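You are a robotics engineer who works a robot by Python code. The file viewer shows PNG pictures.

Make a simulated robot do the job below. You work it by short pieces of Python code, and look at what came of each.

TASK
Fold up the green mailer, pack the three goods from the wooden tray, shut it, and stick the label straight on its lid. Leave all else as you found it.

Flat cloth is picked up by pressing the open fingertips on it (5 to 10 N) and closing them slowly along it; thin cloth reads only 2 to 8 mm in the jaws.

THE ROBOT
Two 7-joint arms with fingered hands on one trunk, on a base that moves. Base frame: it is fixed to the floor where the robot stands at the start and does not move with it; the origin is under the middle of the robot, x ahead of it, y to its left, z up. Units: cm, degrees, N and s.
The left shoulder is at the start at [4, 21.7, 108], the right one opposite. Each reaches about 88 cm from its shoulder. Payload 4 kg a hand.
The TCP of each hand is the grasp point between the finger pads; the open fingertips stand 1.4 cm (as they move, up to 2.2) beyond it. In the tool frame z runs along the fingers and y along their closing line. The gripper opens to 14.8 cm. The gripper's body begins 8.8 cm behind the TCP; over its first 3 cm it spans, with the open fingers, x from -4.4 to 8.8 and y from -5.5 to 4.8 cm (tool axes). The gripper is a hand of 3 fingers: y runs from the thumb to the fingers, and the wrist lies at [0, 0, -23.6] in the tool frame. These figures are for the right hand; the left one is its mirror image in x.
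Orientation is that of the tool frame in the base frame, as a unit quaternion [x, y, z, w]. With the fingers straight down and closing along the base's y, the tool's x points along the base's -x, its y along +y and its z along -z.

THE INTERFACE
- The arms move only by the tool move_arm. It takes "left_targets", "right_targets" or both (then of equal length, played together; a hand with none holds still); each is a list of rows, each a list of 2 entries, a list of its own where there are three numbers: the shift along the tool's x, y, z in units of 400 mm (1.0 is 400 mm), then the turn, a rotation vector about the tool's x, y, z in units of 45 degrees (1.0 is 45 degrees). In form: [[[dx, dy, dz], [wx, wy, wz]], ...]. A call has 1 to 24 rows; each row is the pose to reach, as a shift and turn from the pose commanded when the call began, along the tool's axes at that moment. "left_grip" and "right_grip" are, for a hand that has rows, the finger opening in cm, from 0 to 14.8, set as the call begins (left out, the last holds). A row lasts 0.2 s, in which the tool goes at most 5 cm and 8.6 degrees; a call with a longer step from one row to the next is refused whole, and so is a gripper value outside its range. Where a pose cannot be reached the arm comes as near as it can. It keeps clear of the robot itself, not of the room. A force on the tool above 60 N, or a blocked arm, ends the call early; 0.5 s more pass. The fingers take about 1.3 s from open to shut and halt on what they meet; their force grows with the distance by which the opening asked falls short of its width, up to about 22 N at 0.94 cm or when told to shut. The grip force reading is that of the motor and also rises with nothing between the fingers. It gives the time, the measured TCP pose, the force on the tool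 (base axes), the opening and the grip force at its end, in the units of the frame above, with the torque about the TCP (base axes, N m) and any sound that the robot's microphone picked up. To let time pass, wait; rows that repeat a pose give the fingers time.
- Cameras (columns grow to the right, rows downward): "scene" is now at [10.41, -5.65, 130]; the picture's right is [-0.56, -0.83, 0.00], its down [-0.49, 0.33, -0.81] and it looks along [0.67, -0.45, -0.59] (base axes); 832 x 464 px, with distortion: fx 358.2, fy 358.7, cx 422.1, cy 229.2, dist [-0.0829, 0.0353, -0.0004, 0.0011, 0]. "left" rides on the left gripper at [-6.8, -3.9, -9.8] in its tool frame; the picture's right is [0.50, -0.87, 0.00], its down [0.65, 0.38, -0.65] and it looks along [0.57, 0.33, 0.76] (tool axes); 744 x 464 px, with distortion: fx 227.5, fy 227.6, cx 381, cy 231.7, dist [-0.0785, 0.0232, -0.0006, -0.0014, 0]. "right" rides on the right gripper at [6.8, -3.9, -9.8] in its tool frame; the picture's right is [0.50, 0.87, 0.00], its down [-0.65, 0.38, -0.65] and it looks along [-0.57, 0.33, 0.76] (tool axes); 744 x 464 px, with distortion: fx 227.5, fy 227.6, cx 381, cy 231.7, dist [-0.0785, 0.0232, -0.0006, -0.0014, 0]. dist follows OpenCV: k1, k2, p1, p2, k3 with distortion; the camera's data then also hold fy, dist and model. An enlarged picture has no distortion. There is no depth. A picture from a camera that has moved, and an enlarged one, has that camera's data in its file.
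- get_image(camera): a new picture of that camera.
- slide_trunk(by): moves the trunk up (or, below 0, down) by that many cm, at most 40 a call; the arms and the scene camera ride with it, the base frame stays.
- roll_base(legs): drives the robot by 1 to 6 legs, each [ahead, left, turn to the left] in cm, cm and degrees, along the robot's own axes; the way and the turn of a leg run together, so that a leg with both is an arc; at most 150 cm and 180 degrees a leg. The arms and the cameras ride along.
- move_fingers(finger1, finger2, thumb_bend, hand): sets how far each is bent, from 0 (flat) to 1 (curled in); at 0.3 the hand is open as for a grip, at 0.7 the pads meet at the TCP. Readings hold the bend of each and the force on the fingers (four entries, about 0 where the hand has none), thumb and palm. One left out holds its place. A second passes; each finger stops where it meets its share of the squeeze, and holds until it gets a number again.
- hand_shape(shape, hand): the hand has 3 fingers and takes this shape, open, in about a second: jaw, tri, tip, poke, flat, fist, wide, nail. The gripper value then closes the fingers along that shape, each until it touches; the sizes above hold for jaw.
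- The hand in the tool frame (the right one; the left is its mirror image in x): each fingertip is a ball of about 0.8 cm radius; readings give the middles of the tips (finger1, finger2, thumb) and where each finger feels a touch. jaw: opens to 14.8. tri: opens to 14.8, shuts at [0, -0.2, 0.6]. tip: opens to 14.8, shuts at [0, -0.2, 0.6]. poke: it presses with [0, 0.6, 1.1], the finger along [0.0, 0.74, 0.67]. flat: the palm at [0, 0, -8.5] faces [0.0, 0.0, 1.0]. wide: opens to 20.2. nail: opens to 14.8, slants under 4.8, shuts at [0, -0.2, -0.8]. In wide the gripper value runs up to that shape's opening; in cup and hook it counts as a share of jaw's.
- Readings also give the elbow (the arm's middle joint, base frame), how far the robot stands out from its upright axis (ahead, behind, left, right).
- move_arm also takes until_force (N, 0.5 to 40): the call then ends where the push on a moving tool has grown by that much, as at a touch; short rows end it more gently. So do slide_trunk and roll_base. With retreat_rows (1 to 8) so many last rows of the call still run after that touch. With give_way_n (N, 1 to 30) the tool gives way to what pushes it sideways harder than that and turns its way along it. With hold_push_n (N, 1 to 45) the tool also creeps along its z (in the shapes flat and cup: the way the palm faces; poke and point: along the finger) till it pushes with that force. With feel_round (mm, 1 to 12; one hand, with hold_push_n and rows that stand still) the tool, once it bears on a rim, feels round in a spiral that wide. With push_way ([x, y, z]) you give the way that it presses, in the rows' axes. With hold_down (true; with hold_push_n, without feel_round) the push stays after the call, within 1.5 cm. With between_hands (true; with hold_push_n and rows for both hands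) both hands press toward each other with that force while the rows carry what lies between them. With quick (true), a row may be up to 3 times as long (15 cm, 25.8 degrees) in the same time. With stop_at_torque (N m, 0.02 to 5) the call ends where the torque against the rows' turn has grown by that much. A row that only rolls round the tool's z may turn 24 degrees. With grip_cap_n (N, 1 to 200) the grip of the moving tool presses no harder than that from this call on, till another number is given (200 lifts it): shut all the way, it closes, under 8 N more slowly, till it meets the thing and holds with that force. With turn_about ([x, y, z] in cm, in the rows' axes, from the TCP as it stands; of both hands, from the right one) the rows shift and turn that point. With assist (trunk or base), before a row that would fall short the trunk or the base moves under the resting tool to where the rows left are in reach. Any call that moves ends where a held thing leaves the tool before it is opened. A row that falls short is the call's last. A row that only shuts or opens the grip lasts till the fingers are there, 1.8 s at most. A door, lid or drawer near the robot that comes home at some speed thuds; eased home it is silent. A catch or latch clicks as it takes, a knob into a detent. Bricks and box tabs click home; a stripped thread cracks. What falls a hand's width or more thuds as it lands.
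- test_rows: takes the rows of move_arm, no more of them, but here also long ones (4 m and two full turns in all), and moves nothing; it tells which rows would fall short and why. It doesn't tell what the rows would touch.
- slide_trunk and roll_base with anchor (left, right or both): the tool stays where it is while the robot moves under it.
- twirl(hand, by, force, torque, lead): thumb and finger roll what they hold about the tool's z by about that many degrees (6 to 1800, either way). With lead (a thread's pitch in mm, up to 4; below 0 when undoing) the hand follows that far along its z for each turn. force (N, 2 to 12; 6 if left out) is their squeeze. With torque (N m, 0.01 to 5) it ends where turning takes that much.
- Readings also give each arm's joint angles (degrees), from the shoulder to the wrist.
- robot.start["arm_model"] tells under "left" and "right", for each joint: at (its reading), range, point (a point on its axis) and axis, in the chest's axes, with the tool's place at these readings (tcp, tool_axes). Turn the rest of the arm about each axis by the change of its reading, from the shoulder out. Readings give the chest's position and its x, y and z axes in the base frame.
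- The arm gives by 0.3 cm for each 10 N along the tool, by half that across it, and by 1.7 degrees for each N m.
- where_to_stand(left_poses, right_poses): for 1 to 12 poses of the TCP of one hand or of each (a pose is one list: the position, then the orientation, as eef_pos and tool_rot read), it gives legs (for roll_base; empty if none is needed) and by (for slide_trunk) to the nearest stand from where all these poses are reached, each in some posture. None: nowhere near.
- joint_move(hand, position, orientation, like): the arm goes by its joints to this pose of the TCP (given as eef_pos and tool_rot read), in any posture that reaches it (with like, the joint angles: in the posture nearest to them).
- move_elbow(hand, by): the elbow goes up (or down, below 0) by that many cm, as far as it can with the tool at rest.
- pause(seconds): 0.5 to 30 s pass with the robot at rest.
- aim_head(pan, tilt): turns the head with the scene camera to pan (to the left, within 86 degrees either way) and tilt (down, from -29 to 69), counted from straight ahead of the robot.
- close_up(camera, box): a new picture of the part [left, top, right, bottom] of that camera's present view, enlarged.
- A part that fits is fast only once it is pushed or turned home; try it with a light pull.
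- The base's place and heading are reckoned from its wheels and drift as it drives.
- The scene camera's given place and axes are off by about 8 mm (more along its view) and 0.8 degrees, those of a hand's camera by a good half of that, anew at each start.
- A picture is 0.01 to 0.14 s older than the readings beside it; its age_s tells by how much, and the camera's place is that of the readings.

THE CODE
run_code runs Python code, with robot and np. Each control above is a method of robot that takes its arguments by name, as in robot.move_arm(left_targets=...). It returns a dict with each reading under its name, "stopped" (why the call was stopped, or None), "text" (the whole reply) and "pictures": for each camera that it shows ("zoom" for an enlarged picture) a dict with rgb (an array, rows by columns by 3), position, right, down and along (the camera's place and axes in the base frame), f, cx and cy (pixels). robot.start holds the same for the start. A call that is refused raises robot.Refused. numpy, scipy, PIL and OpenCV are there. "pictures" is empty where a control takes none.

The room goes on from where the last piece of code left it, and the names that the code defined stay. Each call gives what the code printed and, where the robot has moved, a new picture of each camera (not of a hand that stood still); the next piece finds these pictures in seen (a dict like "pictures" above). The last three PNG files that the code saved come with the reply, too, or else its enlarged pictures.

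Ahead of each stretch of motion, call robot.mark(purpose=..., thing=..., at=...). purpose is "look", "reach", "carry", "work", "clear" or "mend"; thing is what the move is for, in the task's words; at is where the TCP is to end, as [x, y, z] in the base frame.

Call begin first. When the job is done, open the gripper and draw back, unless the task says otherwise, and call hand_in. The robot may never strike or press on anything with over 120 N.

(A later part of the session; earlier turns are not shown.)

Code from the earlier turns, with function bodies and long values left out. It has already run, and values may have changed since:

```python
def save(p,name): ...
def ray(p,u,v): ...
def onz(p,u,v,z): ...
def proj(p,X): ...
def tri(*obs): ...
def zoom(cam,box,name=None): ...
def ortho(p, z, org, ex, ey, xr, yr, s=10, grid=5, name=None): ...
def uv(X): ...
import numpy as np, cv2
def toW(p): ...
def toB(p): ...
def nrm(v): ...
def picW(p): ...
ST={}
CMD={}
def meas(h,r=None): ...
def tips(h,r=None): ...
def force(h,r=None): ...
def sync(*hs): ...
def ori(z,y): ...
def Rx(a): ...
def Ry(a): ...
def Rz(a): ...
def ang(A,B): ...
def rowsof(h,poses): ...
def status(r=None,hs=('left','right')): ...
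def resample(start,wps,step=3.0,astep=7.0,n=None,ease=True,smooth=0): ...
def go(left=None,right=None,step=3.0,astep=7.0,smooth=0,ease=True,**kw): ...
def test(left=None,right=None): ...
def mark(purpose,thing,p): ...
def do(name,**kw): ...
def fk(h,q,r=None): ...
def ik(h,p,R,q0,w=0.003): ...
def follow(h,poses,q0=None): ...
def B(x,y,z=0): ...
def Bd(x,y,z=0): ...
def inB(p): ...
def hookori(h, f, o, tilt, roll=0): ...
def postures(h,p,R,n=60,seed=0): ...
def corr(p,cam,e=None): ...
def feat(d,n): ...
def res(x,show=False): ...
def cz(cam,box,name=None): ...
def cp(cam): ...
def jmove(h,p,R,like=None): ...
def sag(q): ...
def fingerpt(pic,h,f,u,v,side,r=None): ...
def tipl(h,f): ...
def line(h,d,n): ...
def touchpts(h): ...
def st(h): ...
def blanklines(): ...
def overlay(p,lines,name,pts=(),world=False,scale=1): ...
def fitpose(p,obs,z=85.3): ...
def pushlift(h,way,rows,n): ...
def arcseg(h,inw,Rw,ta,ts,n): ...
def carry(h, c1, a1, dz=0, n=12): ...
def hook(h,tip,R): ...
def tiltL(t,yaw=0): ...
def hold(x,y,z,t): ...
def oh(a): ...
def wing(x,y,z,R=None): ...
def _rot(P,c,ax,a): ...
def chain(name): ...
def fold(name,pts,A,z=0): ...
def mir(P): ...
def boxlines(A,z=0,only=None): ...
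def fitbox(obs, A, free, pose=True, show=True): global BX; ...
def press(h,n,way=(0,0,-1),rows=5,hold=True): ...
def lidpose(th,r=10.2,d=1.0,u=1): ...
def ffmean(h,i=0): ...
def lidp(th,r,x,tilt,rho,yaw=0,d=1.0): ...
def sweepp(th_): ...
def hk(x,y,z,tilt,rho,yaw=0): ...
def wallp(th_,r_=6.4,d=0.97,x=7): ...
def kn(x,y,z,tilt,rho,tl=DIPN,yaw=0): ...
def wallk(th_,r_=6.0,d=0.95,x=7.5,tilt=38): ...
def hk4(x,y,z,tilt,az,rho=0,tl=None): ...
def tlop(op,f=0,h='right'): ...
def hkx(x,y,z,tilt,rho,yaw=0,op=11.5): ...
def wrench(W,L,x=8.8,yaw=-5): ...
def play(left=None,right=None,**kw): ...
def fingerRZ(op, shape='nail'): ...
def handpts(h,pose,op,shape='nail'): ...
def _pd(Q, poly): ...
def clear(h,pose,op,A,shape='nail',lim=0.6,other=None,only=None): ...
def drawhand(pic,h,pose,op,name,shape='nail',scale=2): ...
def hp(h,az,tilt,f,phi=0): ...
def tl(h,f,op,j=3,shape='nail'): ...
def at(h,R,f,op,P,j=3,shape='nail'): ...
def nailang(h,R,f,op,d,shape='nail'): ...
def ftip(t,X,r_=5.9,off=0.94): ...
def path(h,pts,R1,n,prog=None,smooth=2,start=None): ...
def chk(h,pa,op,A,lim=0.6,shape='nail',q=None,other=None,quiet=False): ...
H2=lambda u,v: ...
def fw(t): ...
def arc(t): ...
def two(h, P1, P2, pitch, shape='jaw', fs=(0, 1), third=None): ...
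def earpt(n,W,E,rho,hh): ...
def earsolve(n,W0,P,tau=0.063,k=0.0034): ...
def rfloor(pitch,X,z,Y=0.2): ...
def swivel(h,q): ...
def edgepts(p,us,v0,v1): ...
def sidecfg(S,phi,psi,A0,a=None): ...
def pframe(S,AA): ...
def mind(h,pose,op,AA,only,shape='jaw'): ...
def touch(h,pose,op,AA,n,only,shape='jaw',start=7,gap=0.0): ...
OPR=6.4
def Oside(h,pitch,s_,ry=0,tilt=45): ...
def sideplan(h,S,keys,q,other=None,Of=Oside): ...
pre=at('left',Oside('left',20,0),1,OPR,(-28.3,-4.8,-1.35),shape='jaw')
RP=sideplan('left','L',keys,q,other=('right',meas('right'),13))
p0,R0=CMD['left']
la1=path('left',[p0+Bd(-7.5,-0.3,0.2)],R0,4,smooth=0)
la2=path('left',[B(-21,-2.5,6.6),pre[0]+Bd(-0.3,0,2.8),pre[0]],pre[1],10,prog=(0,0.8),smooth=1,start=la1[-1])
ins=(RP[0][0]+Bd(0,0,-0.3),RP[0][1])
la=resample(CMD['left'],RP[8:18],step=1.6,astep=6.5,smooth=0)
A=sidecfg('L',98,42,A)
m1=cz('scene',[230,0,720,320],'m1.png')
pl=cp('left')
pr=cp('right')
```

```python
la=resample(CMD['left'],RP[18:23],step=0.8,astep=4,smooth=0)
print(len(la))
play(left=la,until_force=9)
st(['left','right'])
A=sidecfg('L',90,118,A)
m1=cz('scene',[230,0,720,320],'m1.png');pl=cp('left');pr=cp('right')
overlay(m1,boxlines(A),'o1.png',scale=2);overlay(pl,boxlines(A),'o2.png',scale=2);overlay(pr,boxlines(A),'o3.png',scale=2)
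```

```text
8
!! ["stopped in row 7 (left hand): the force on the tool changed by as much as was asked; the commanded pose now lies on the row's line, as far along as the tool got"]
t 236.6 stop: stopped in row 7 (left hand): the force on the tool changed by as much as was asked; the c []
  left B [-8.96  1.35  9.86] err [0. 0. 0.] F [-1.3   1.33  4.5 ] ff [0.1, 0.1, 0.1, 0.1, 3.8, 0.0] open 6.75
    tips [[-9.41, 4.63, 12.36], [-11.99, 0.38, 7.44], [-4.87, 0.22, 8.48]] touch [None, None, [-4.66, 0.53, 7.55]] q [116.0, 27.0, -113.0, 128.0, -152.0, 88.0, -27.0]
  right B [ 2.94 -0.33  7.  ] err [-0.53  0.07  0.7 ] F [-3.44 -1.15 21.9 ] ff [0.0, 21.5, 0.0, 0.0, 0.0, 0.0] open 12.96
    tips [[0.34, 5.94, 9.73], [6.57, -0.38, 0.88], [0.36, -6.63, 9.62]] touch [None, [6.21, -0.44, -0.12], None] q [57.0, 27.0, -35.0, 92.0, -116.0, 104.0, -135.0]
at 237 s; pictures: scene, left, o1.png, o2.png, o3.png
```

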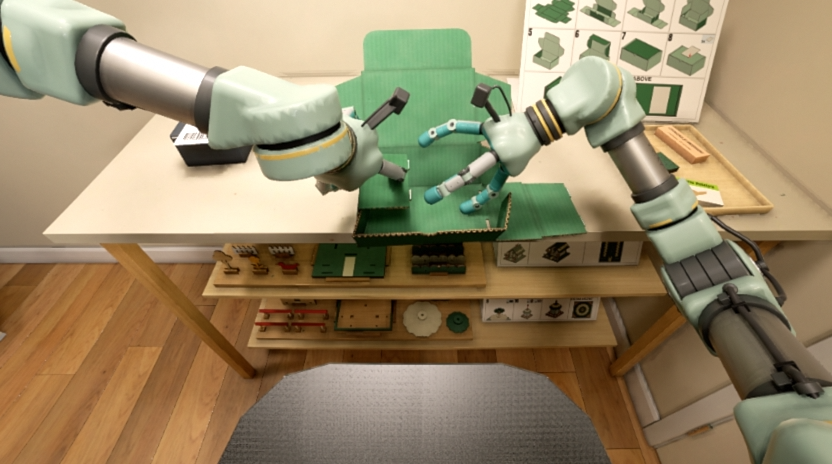

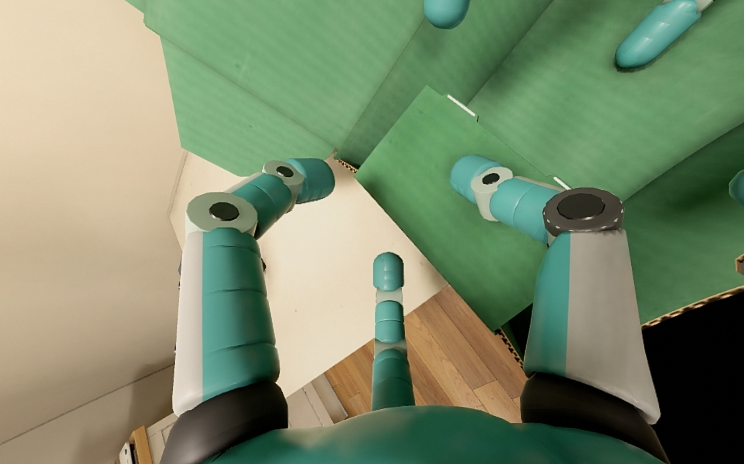

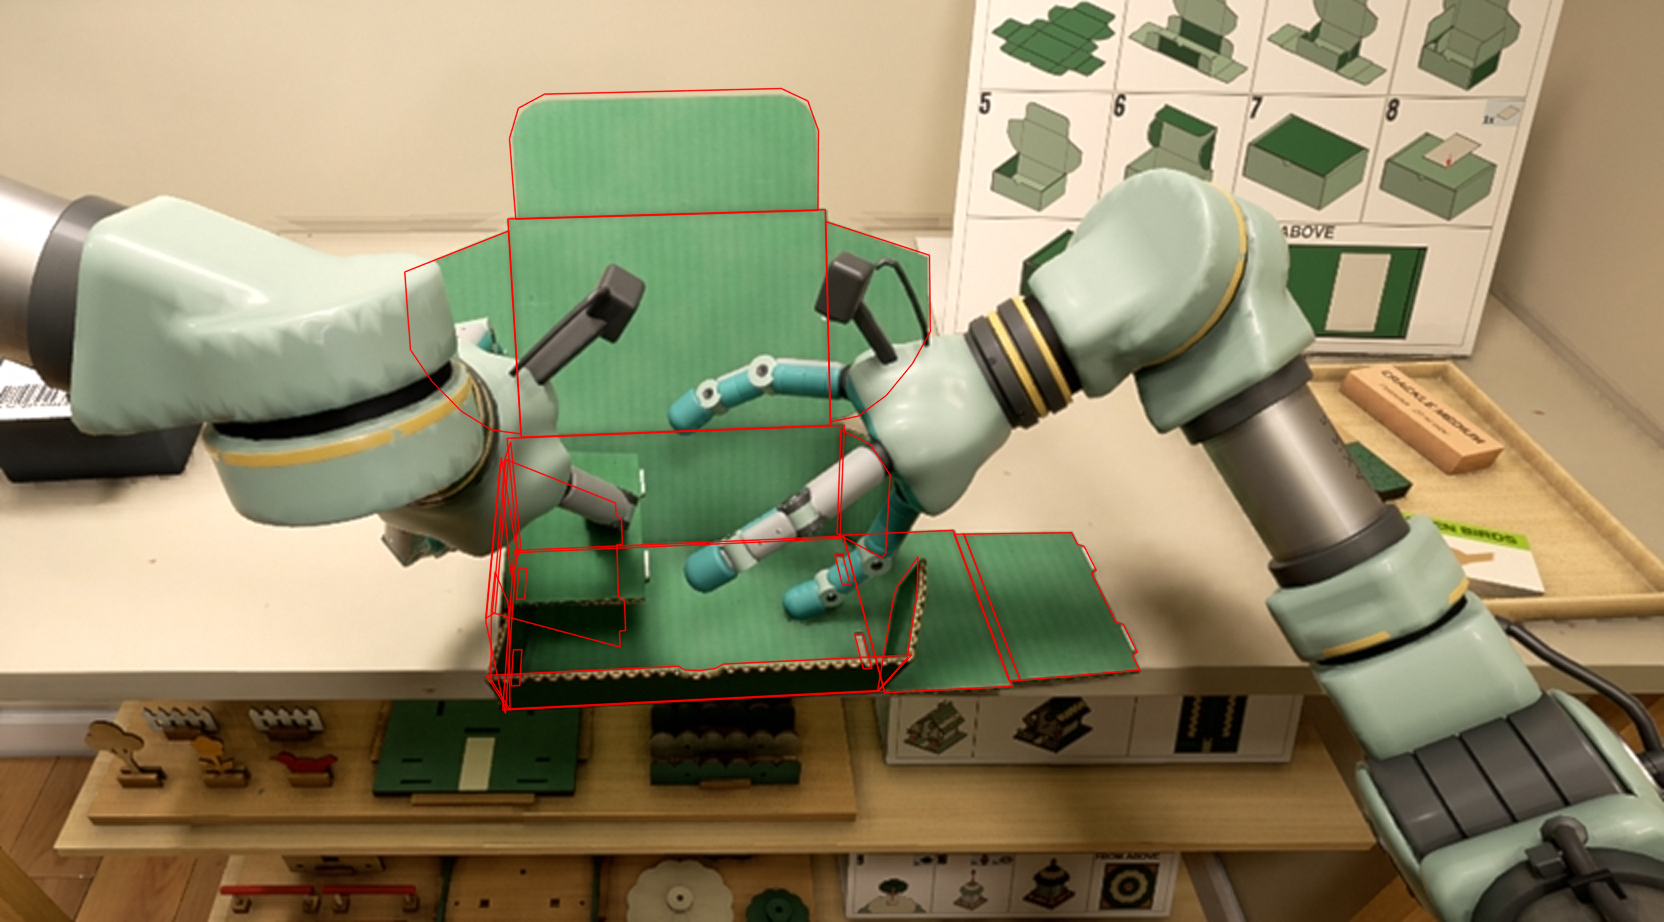

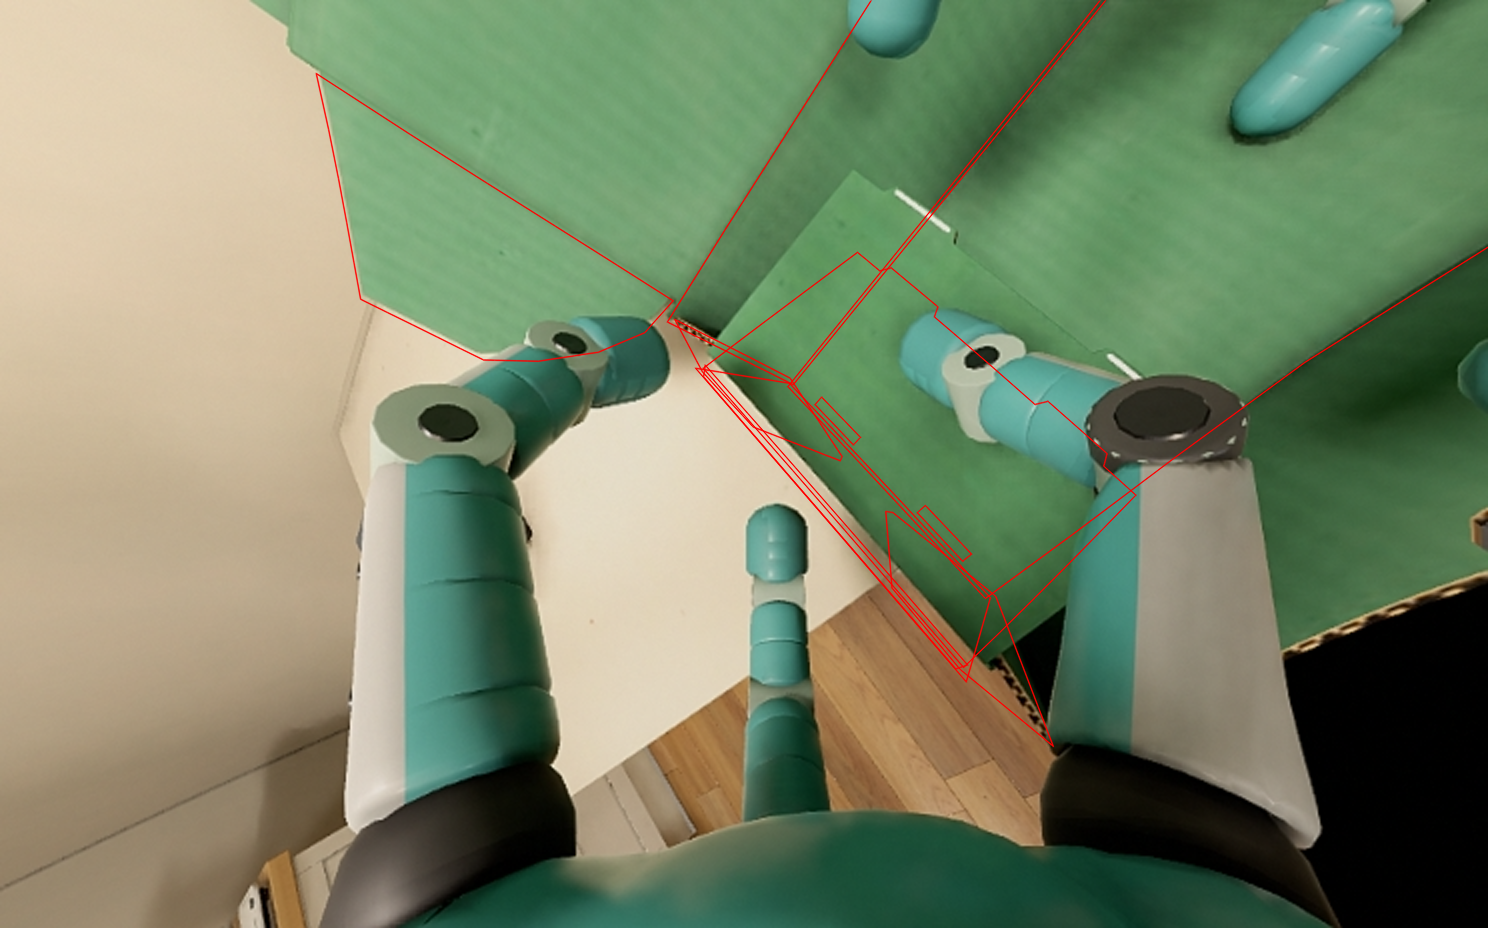

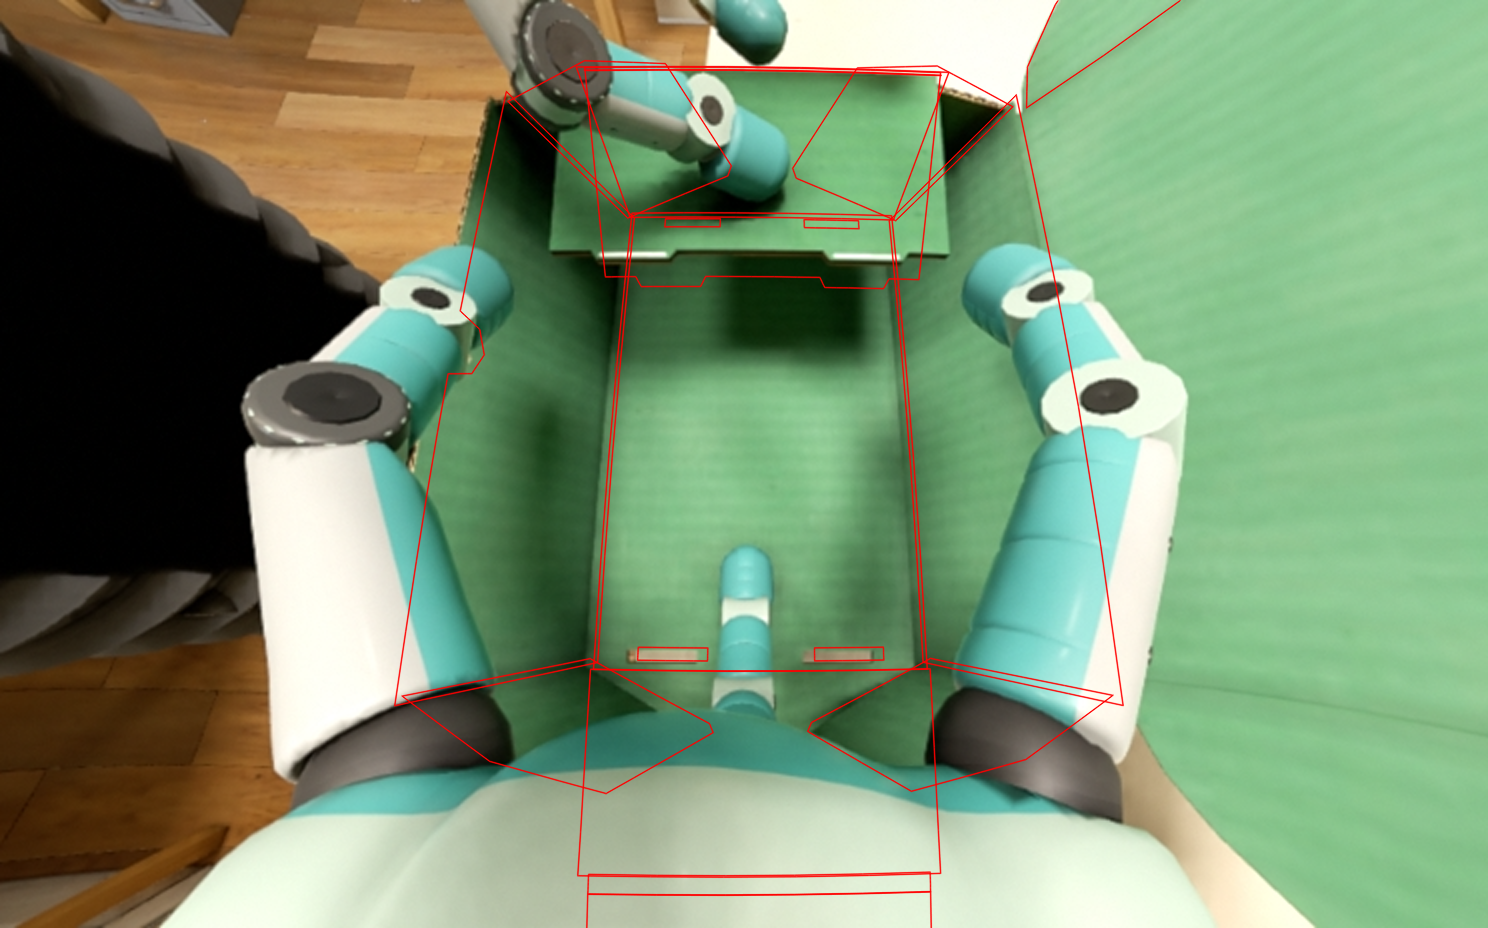

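```python
obs=[(pl,'bL',(-26.03,6.08,-.28),H2(853,171)),(pr,'bL',(-26.03,-6.08,-.28),H2(550,249)),(pr,'bL',(-26.03,6.08,-.28),H2(949,254)),(m1,'bL',(-26.03,-6.08,-.28),H2(642,598)),(m1,'bL',(-26.03,6.08,-.28),H2(638,453)),
(pl,'bL',(-18.85,6.4,-.28),H2(717,338)),(pl,'bL',(-18.85,-6.4,-.28),H2(988,663)),(m1,'F',(0,-13,-.14),H2(700,675)),(pr,'F',(-10.6,-14.02),H2(494,101)),(pr,'B',(-10.6,14.1),H2(1016,110))]
A['aL']=40
A=fitbox(obs,A,['sL','bL','F','B'],pose=False)
print(pframe('L',A))
z1=cz('scene',[340,170,440,250],'z1.png');z2=cz('left',[320,120,420,200],'z2.png');z3=cz('right',[430,10,540,90],'z3.png')
```

```text
pose [ 1.04 32.25  3.53] {'sL': 96.1, 'bL': 45.0, 'F': 59.9, 'B': 61.3} res [0.18 0.44 0.45 0.31 0.13 0.51 0.21 0.32 0.26 0.65]
(array([-9.6 ,  0.  ,  7.62]), array([ 1.  ,  0.  , -0.02]), array([0.02, 0.  , 1.  ]))
at 237 s; pictures: z1.png, z2.png, z3.png
```

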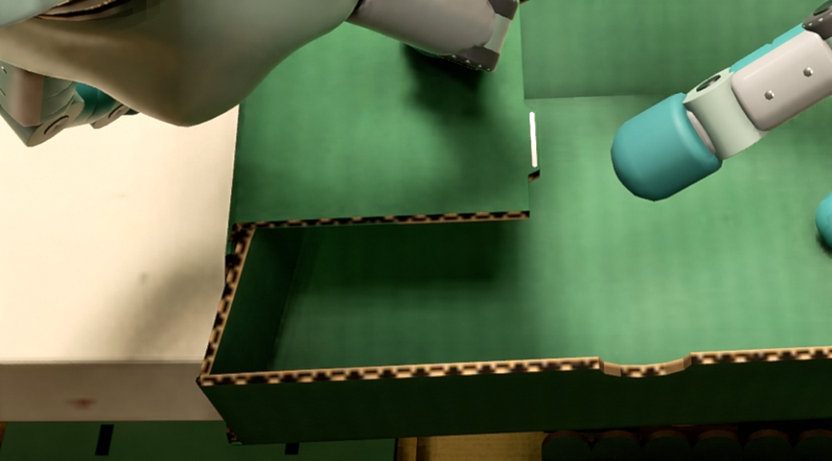

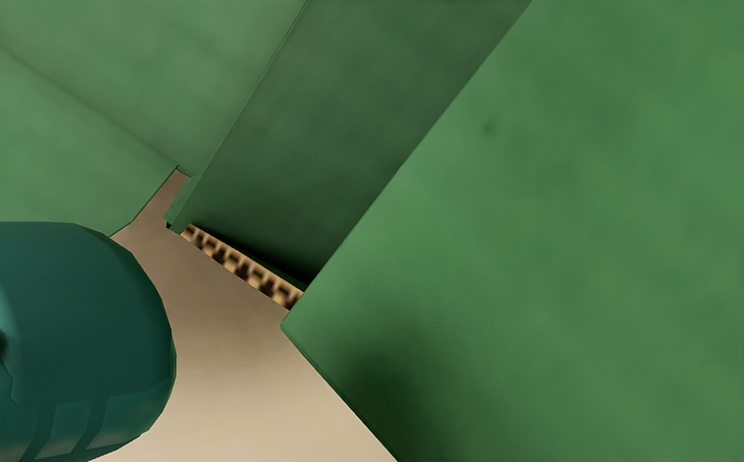

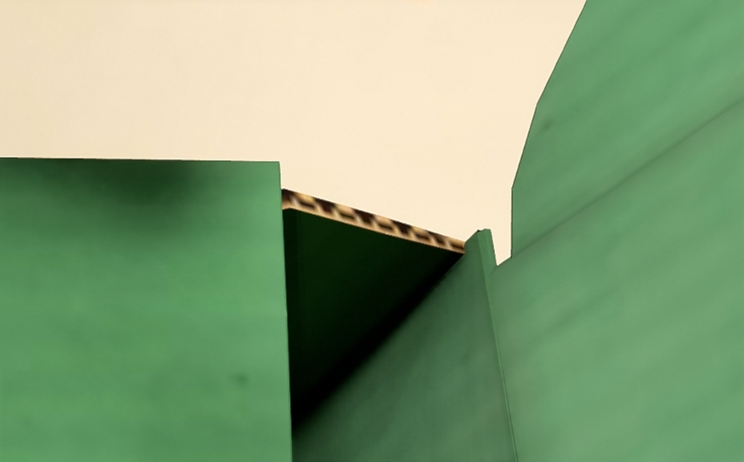

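```python
sync('left')
def LP(X,z,ry,Y=0.4): return at('left',Oside('left',-4,1,ry),2,OPR,(X,Y,z),shape='jaw')
print(inB(CMD['left'][0]+CMD['left'][1]@tl('left',2,OPR,3,'jaw')))
la=[LP(-5.5,8.85,-10),LP(-5.95,8.9,-9),LP(-6.0,8.4,-8),LP(-5.95,7.8,-6),LP(-5.9,7.2,-4),LP(-5.8,6.6,-2),LP(-5.6,6.0,0),LP(-5.45,5.4,0)]
play(left=la,until_force=9)
st(['left','right']);print(ST['r']['left_bend'])
A=sidecfg('L',89,125,A,a=25)
m1=cz('scene',[230,0,720,320],'m1.png');pl=cp('left');pr=cp('right')
z1=cz('scene',[340,170,440,250],'z1.png');overlay(pl,boxlines(A),'o2.png',scale=2);overlay(pr,boxlines(A),'o3.png',scale=2)
```

```text
[-5.24  0.36  8.62]
!! ["stopped in row 5 (left hand): the force on the tool changed by as much as was asked; the commanded pose now lies on the row's line, as far along as the tool got"]
t 238.2 stop: stopped in row 5 (left hand): the force on the tool changed by as much as was asked; the c []
  left B [-9.64  1.41 10.06] err [0. 0. 0.] F [1.83 0.61 2.6 ] ff [0.0, 0.0, 0.1, 0.0, 2.6, 0.0] open 6.28
    tips [[-10.02, 4.7, 12.56], [-12.73, 0.45, 7.72], [-5.96, 0.48, 8.72]] touch [None, None, [-5.82, 0.65, 7.66]] q [116.0, 28.0, -114.0, 128.0, -151.0, 88.0, -29.0]
  right B [ 2.86 -0.35  7.03] err [-0.6   0.04  0.73] F [-3.98 -0.75 21.4 ] ff [0.0, 21.6, 0.0, 0.1, 0.1, 0.1] open 12.92
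    tips [[0.27, 5.91, 9.78], [6.54, -0.29, 0.79], [0.3, -6.66, 9.66]] touch [None, [6.21, -0.32, -0.04], None] q [57.0, 27.0, -35.0, 92.0, -116.0, 104.0, -135.0]
[0.52, 0.52, 0.53]
at 238 s; pictures: scene, left, z1.png, o2.png, o3.png
```

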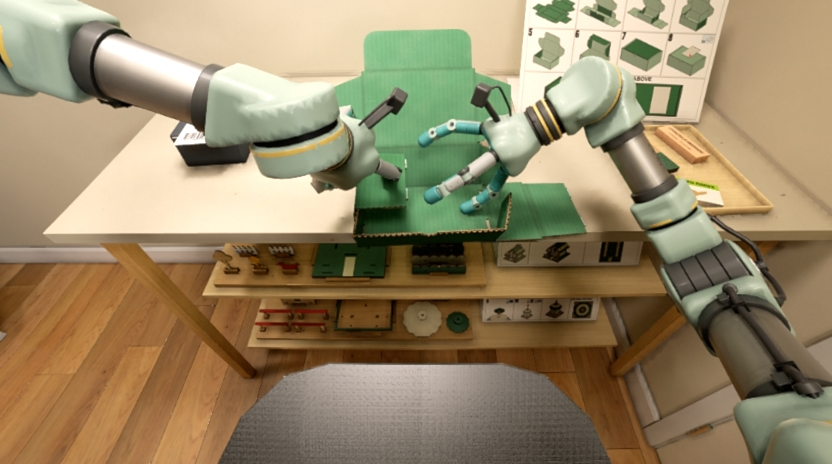

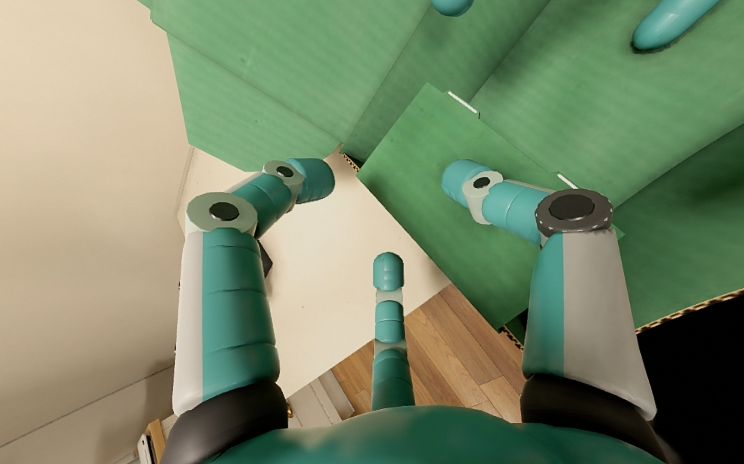

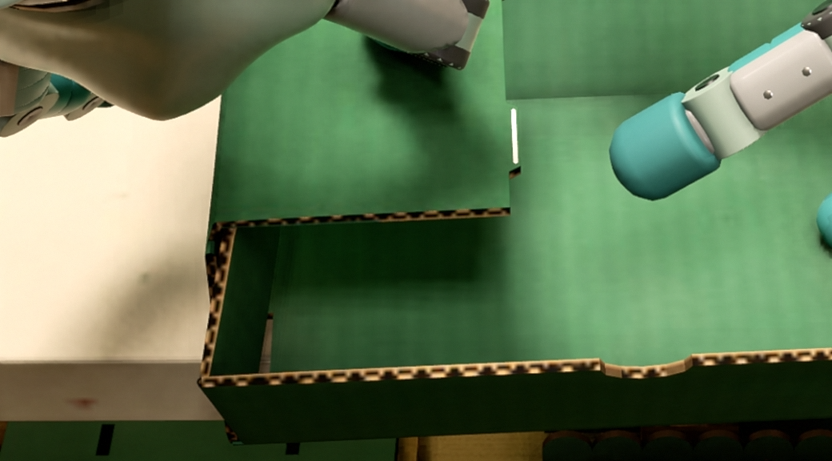

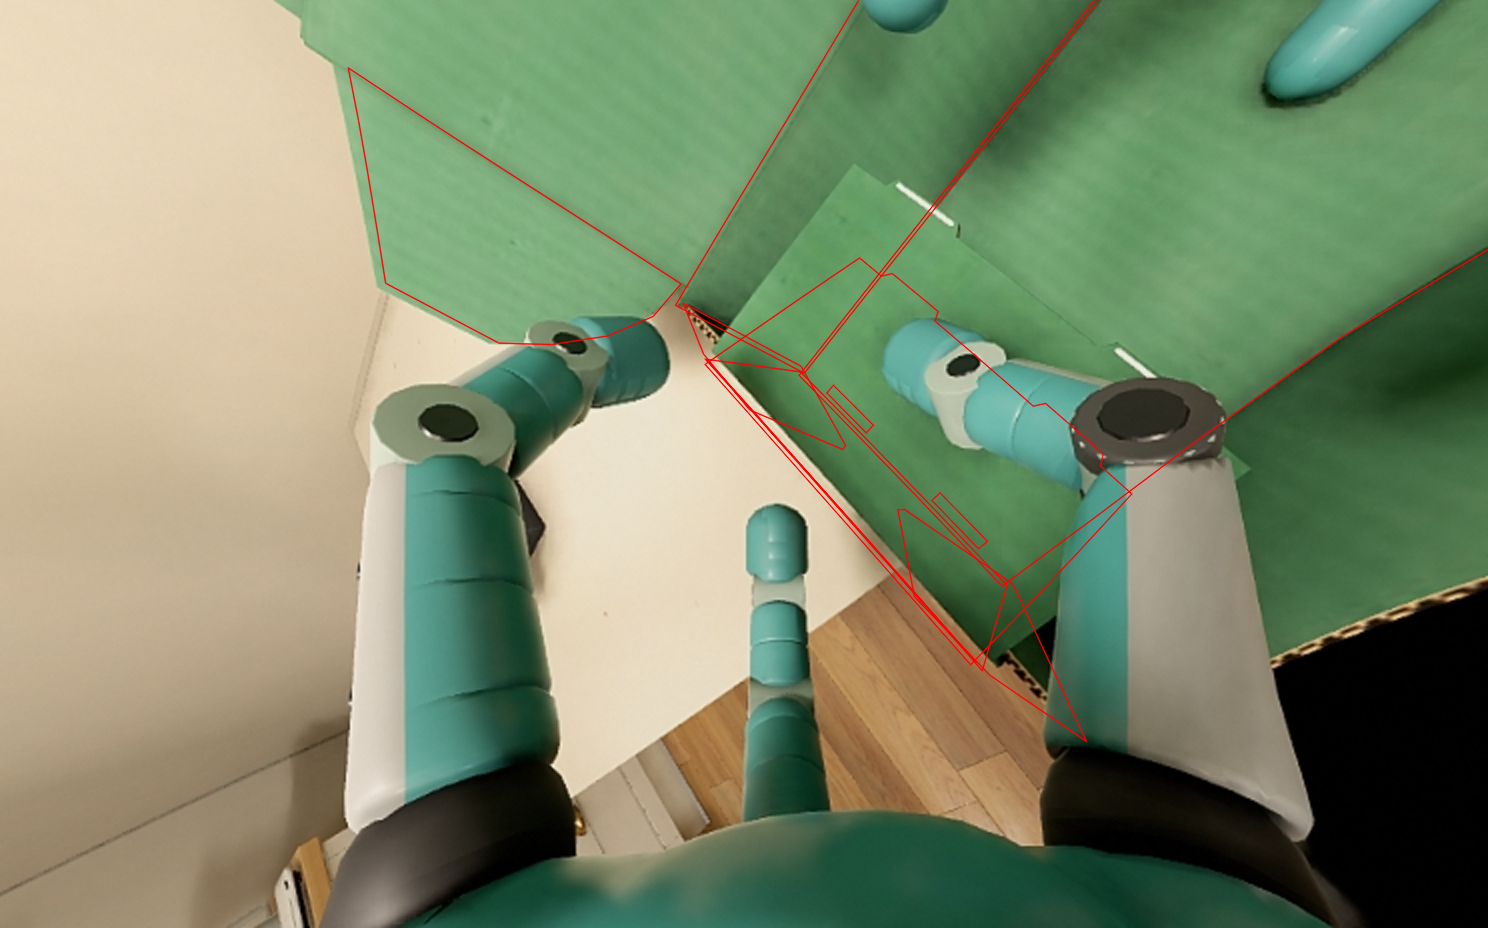

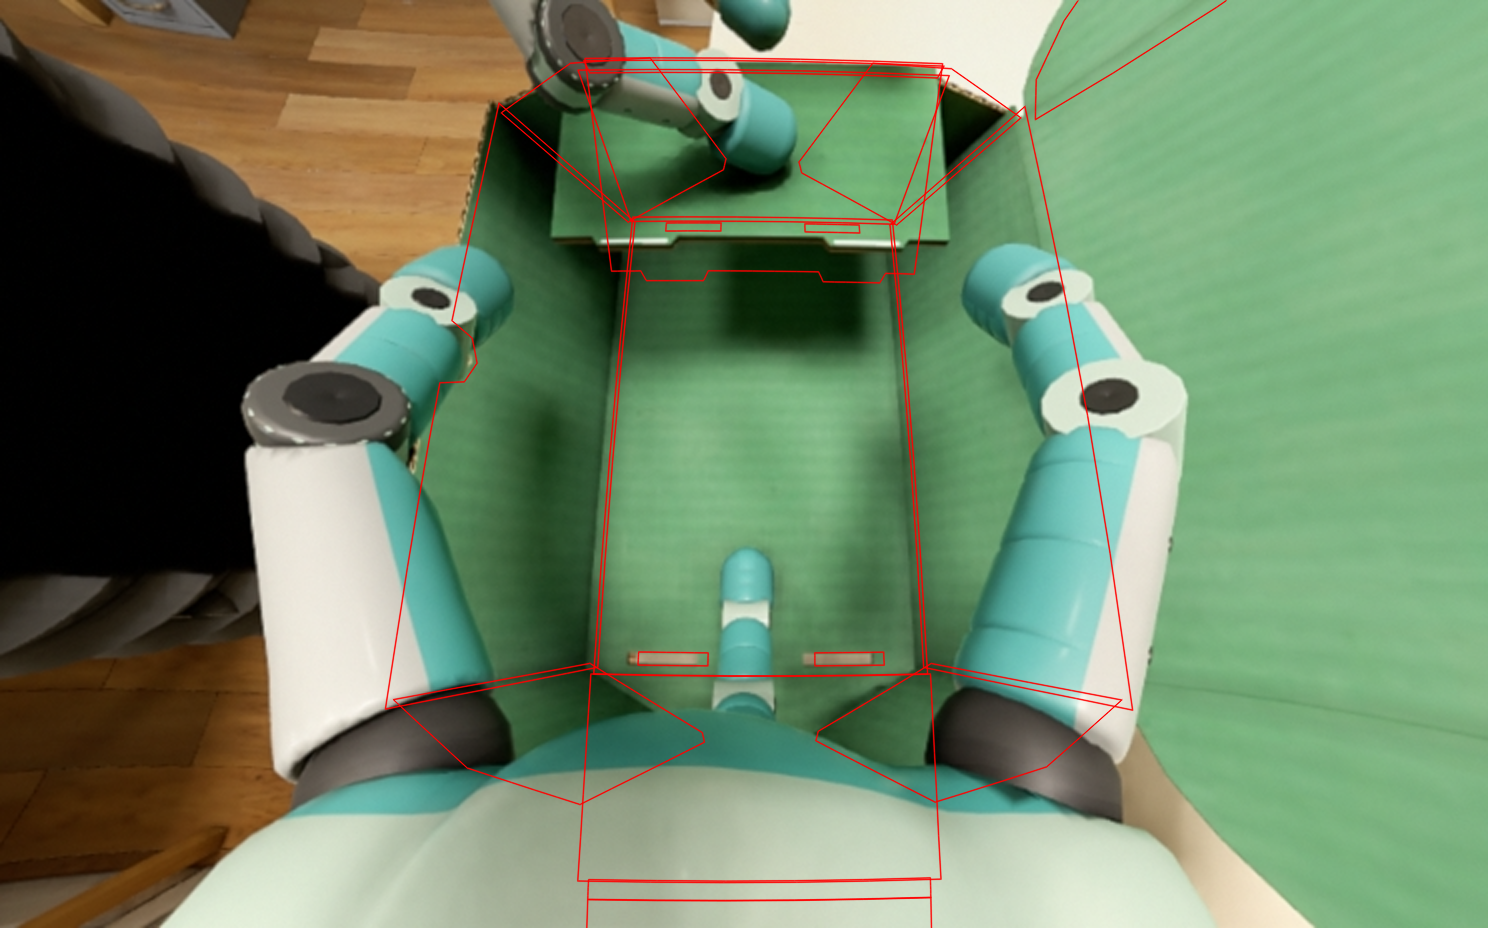

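```python
A=sidecfg('L',92,88,A,a=10);A.update(F=61,B=62)
def sq(X,z,pitch,op=20.2,Y=0):
    R_=hp('right',0,90-pitch,1,180);m_=(tl('right',0,op,3,'jaw')+tl('right',2,op,3,'jaw'))/2
    return (B(X,Y,z)-R_@m_,R_)
for X,z,pt in((9.9,1.5,28),(9.6,1.5,26),(10.2,1.8,28)):
    P_=sq(X,z,pt);print(X,z,pt,inB(P_[0]).round(1),clear('right',P_,20.2,A,'jaw',1.2))
    for op,W in((18.4,78),(16.6,90)):print('   ',op,inB(P_[0]+P_[1]@tl('right',2,op,3,'jaw')).round(1),clear('right',P_,op,dict(A,F=W,B=W),'jaw',1.0))
Pq=sq(9.8,1.5,27)
p0,R0=meas('right')
Pw=(Pq[0]+Bd(6.5,0,2.2),Pq[1])
Rm=hp('right',0,58,1,90)
for sg in(90,-90): print(sg,follow('right',resample((p0,R0),[(B(16,0,14),hp('right',0,58,1,sg)),Pw])))
```

```text
9.9 1.5 28 [ 6.3 -0.   5.7] {'f1>F': (0.03, 'dist', 'out'), 'f3>B': (0.09, 'dist', 'out'), 'f1>eFR': (0.06, 'dist', 'out'), 'f3>eBR': (0.11, 'dist', 'out'), 'cam>bR': (1.1, '', 'in'), 'f3>table': (1.05, 'tip')}
    18.4 [9.2 8.7 1.6] {'f1>F': (0.03, 'mid', 'out'), 'f3>B': (0.03, 'mid', 'out'), 'f1>eFR': (0.07, 'mid', 'out'), 'f3>eBR': (0.07, 'mid', 'out')}
    16.6 [8.4 7.9 1.7] {'f1>F': (-0.22, 'mid', 'out'), 'f3>B': (-0.22, 'mid', 'out'), 'f1>eFR': (-0.2, 'mid', 'out'), 'f3>eBR': (-0.2, 'mid', 'out')}
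9.6 1.5 26 [6.1 0.  5.9] {'f1>F': (-0.03, 'dist', 'out'), 'f3>B': (0.01, 'dist', 'out'), 'f1>eFR': (-0.02, 'dist', 'out'), 'f3>eBR': (0.04, 'dist', 'out'), 'cam>aR': (1.05, '', 'in'), 'cam>bR': (0.73, '', 'in'), 'f3>table': (1.05, 'tip'), 'cam>table': (1.08, '')}
    18.4 [8.9 8.7 1.6] {'f1>F': (-0.16, 'mid', 'out'), 'f3>B': (-0.16, 'mid', 'out'), 'f1>eFR': (-0.12, 'mid', 'out'), 'f3>eBR': (-0.12, 'mid', 'out'), 'cam>bR': (0.73, '', 'in')}
    16.6 [8.1 7.9 1.8] {'f1>F': (-0.28, 'mid', 'out'), 'f3>B': (-0.28, 'mid', 'out'), 'f1>eFR': (-0.27, 'mid', 'out'), 'f3>eBR': (-0.27, 'mid', 'out'), 'cam>bR': (0.73, '', 'in')}
10.2 1.8 28 [ 6.6 -0.   6. ] {'f1>F': (0.08, 'dist', 'out'), 'f3>B': (0.13, 'dist', 'out'), 'f1>eFR': (0.12, 'dist', 'out'), 'f3>eBR': (0.16, 'dist', 'out')}
    18.4 [9.5 8.7 1.9] {'f1>F': (0.15, 'dist', 'out'), 'f3>B': (0.15, 'dist', 'out'), 'f1>eFR': (0.16, 'dist', 'out'), 'f3>eBR': (0.16, 'dist', 'out')}
    16.6 [8.7 7.9 2. ] {'f1>F': (-0.07, 'mid', 'out'), 'f3>B': (-0.07, 'mid', 'out'), 'f1>eFR': (-0.04, 'mid', 'out'), 'f3>eBR': (-0.04, 'mid', 'out')}
90 (array([  49.55,   24.44,   -9.41,   82.6 , -131.1 ,  131.03,   18.97]), np.float64(0.0003074684131581195))
-90 (array([ 106.78,   44.59, -128.05,   82.59, -163.  ,  -66.38, -143.56]), np.float64(11.888358853894037))
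at 238 s; pictures: none, as the robot has not moved
```

```python
Pq=sq(10.25,1.7,28);Pw=(Pq[0]+Bd(6.8,0,2.0),Pq[1])
sync('right');p0,R0=CMD['right']
ra1=path('right',[p0+Bd(0.5,0,1.5),p0+Bd(5,0.3,5.0),B(12.5,0,13.2)],R0,5,smooth=1)
ra2=[]
for i,u in enumerate(np.linspace(0,1,23)[1:]):
    p=(1-u)**2*ra1[-1][0]+2*u*(1-u)*B(20,0,13.5)+u*u*(Pw[0]+Bd(0,0,0.8));ra2.append((p,hp('right',0,55+7*u,1,180*u)))
chk('right',ra1+ra2,13,A,lim=0.7,shape='jaw',other=('left',meas('left'),6.4,'jaw'))
for o in(14.8,17,20.2):print(o,clear('right',Pw,o,A,'jaw',lim=1.0))
mark('reach','green mailer: hold the long walls upright',Pq[0])
play(right=ra1+ra2,rg=13.5)
if ST['r']['stopped'] is None:
    do('hand_shape',shape='wide',hand='right');sync('right')
st(['left','right'])
m1=cz('scene',[230,0,720,320],'m1.png');pl=cp('left');pr=cp('right')
overlay(m1,boxlines(A),'o1.png',scale=2);overlay(pl,boxlines(A),'o2.png',scale=2);overlay(pr,boxlines(A),'o3.png',scale=2)
```

```text
right end q [  51.   26.  -11.   82. -129.  130.   20.] worst 0.0 elbow [37. 11. 90.]
14.8 {}
17 {}
20.2 {}
Traceback (most recent call last):
  File "code126", line 10, in <module>
    play(right=ra1+ra2,rg=13.5)
    ~~~~^^^^^^^^^^^^^^^^^^^^^^^
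  File "code81", line 10, in play
    return _play2(**out,**kw)
  File "code77", line 8, in play
    if 'fall short' in t: raise RuntimeError(t.split('\n')[0])
                          ^^^^^^^^^^^^^^^^^^^^^^^^^^^^^^^^^^^^
RuntimeError: right hand would fall short: row 24 (row 24: joint 7 at its end (1 is at the shoulder); short by 0.3 cm and 152.0 degrees; another posture of the arm reaches the last pose; with assist the robot looks for a place from which the rows are in reach)
at 238 s; pictures: scene
```

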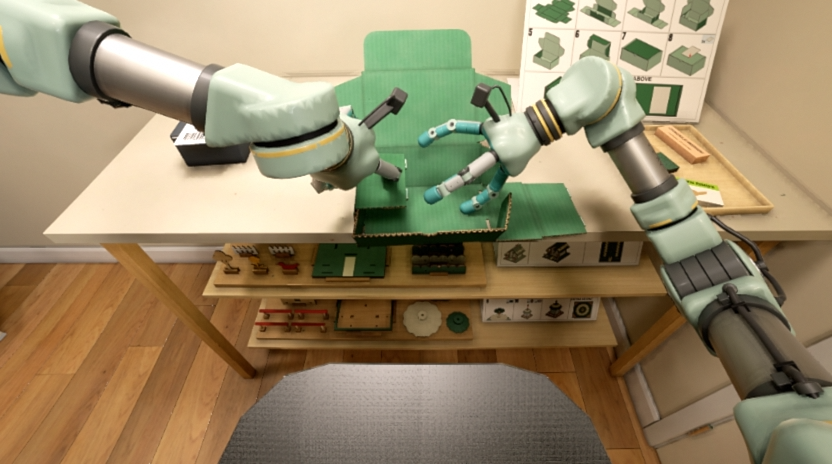

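```python
ra=ra1+ra2
play(right=ra[:14],rg=13.5)
if ST['r']['stopped'] is None:
    play(right=ra[14:])
    do('hand_shape',shape='wide',hand='right');sync('right')
st(['left','right'])
m1=cz('scene',[230,0,720,320],'m1.png');pl=cp('left');pr=cp('right')
overlay(m1,boxlines(A),'o1.png',scale=2);overlay(pl,boxlines(A),'o2.png',scale=2);overlay(pr,boxlines(A),'o3.png',scale=2)
```

```text
t 246.3 stop:  []
  left B [-9.38  1.44 10.03] err [ 0.26  0.03 -0.03] F [-0.23 -0.16  3.  ] ff [0.0, 0.0, 0.0, 0.0, 3.5, 0.0] open 6.31
    tips [[-9.73, 4.72, 12.54], [-12.5, 0.48, 7.71], [-5.74, 0.42, 8.66]] touch [None, None, [-5.62, 0.65, 7.62]] q [117.0, 27.0, -114.0, 128.0, -151.0, 88.0, -29.0]
  right B [13.85 -0.12  7.69] err [0. 0. 0.] F [ 0.18 -0.13  0.  ] ff [0.0, 0.1, 0.0, 0.0, 0.0, 0.0] open 20.06
    tips [[17.32, -9.49, 3.44], [9.8, -0.12, 17.79], [17.6, 9.36, 3.47]] touch [None, None, None] q [50.0, 27.0, -12.0, 84.0, -127.0, 128.0, 22.0]
at 246 s; pictures: scene, right, o1.png, o2.png, o3.png
```

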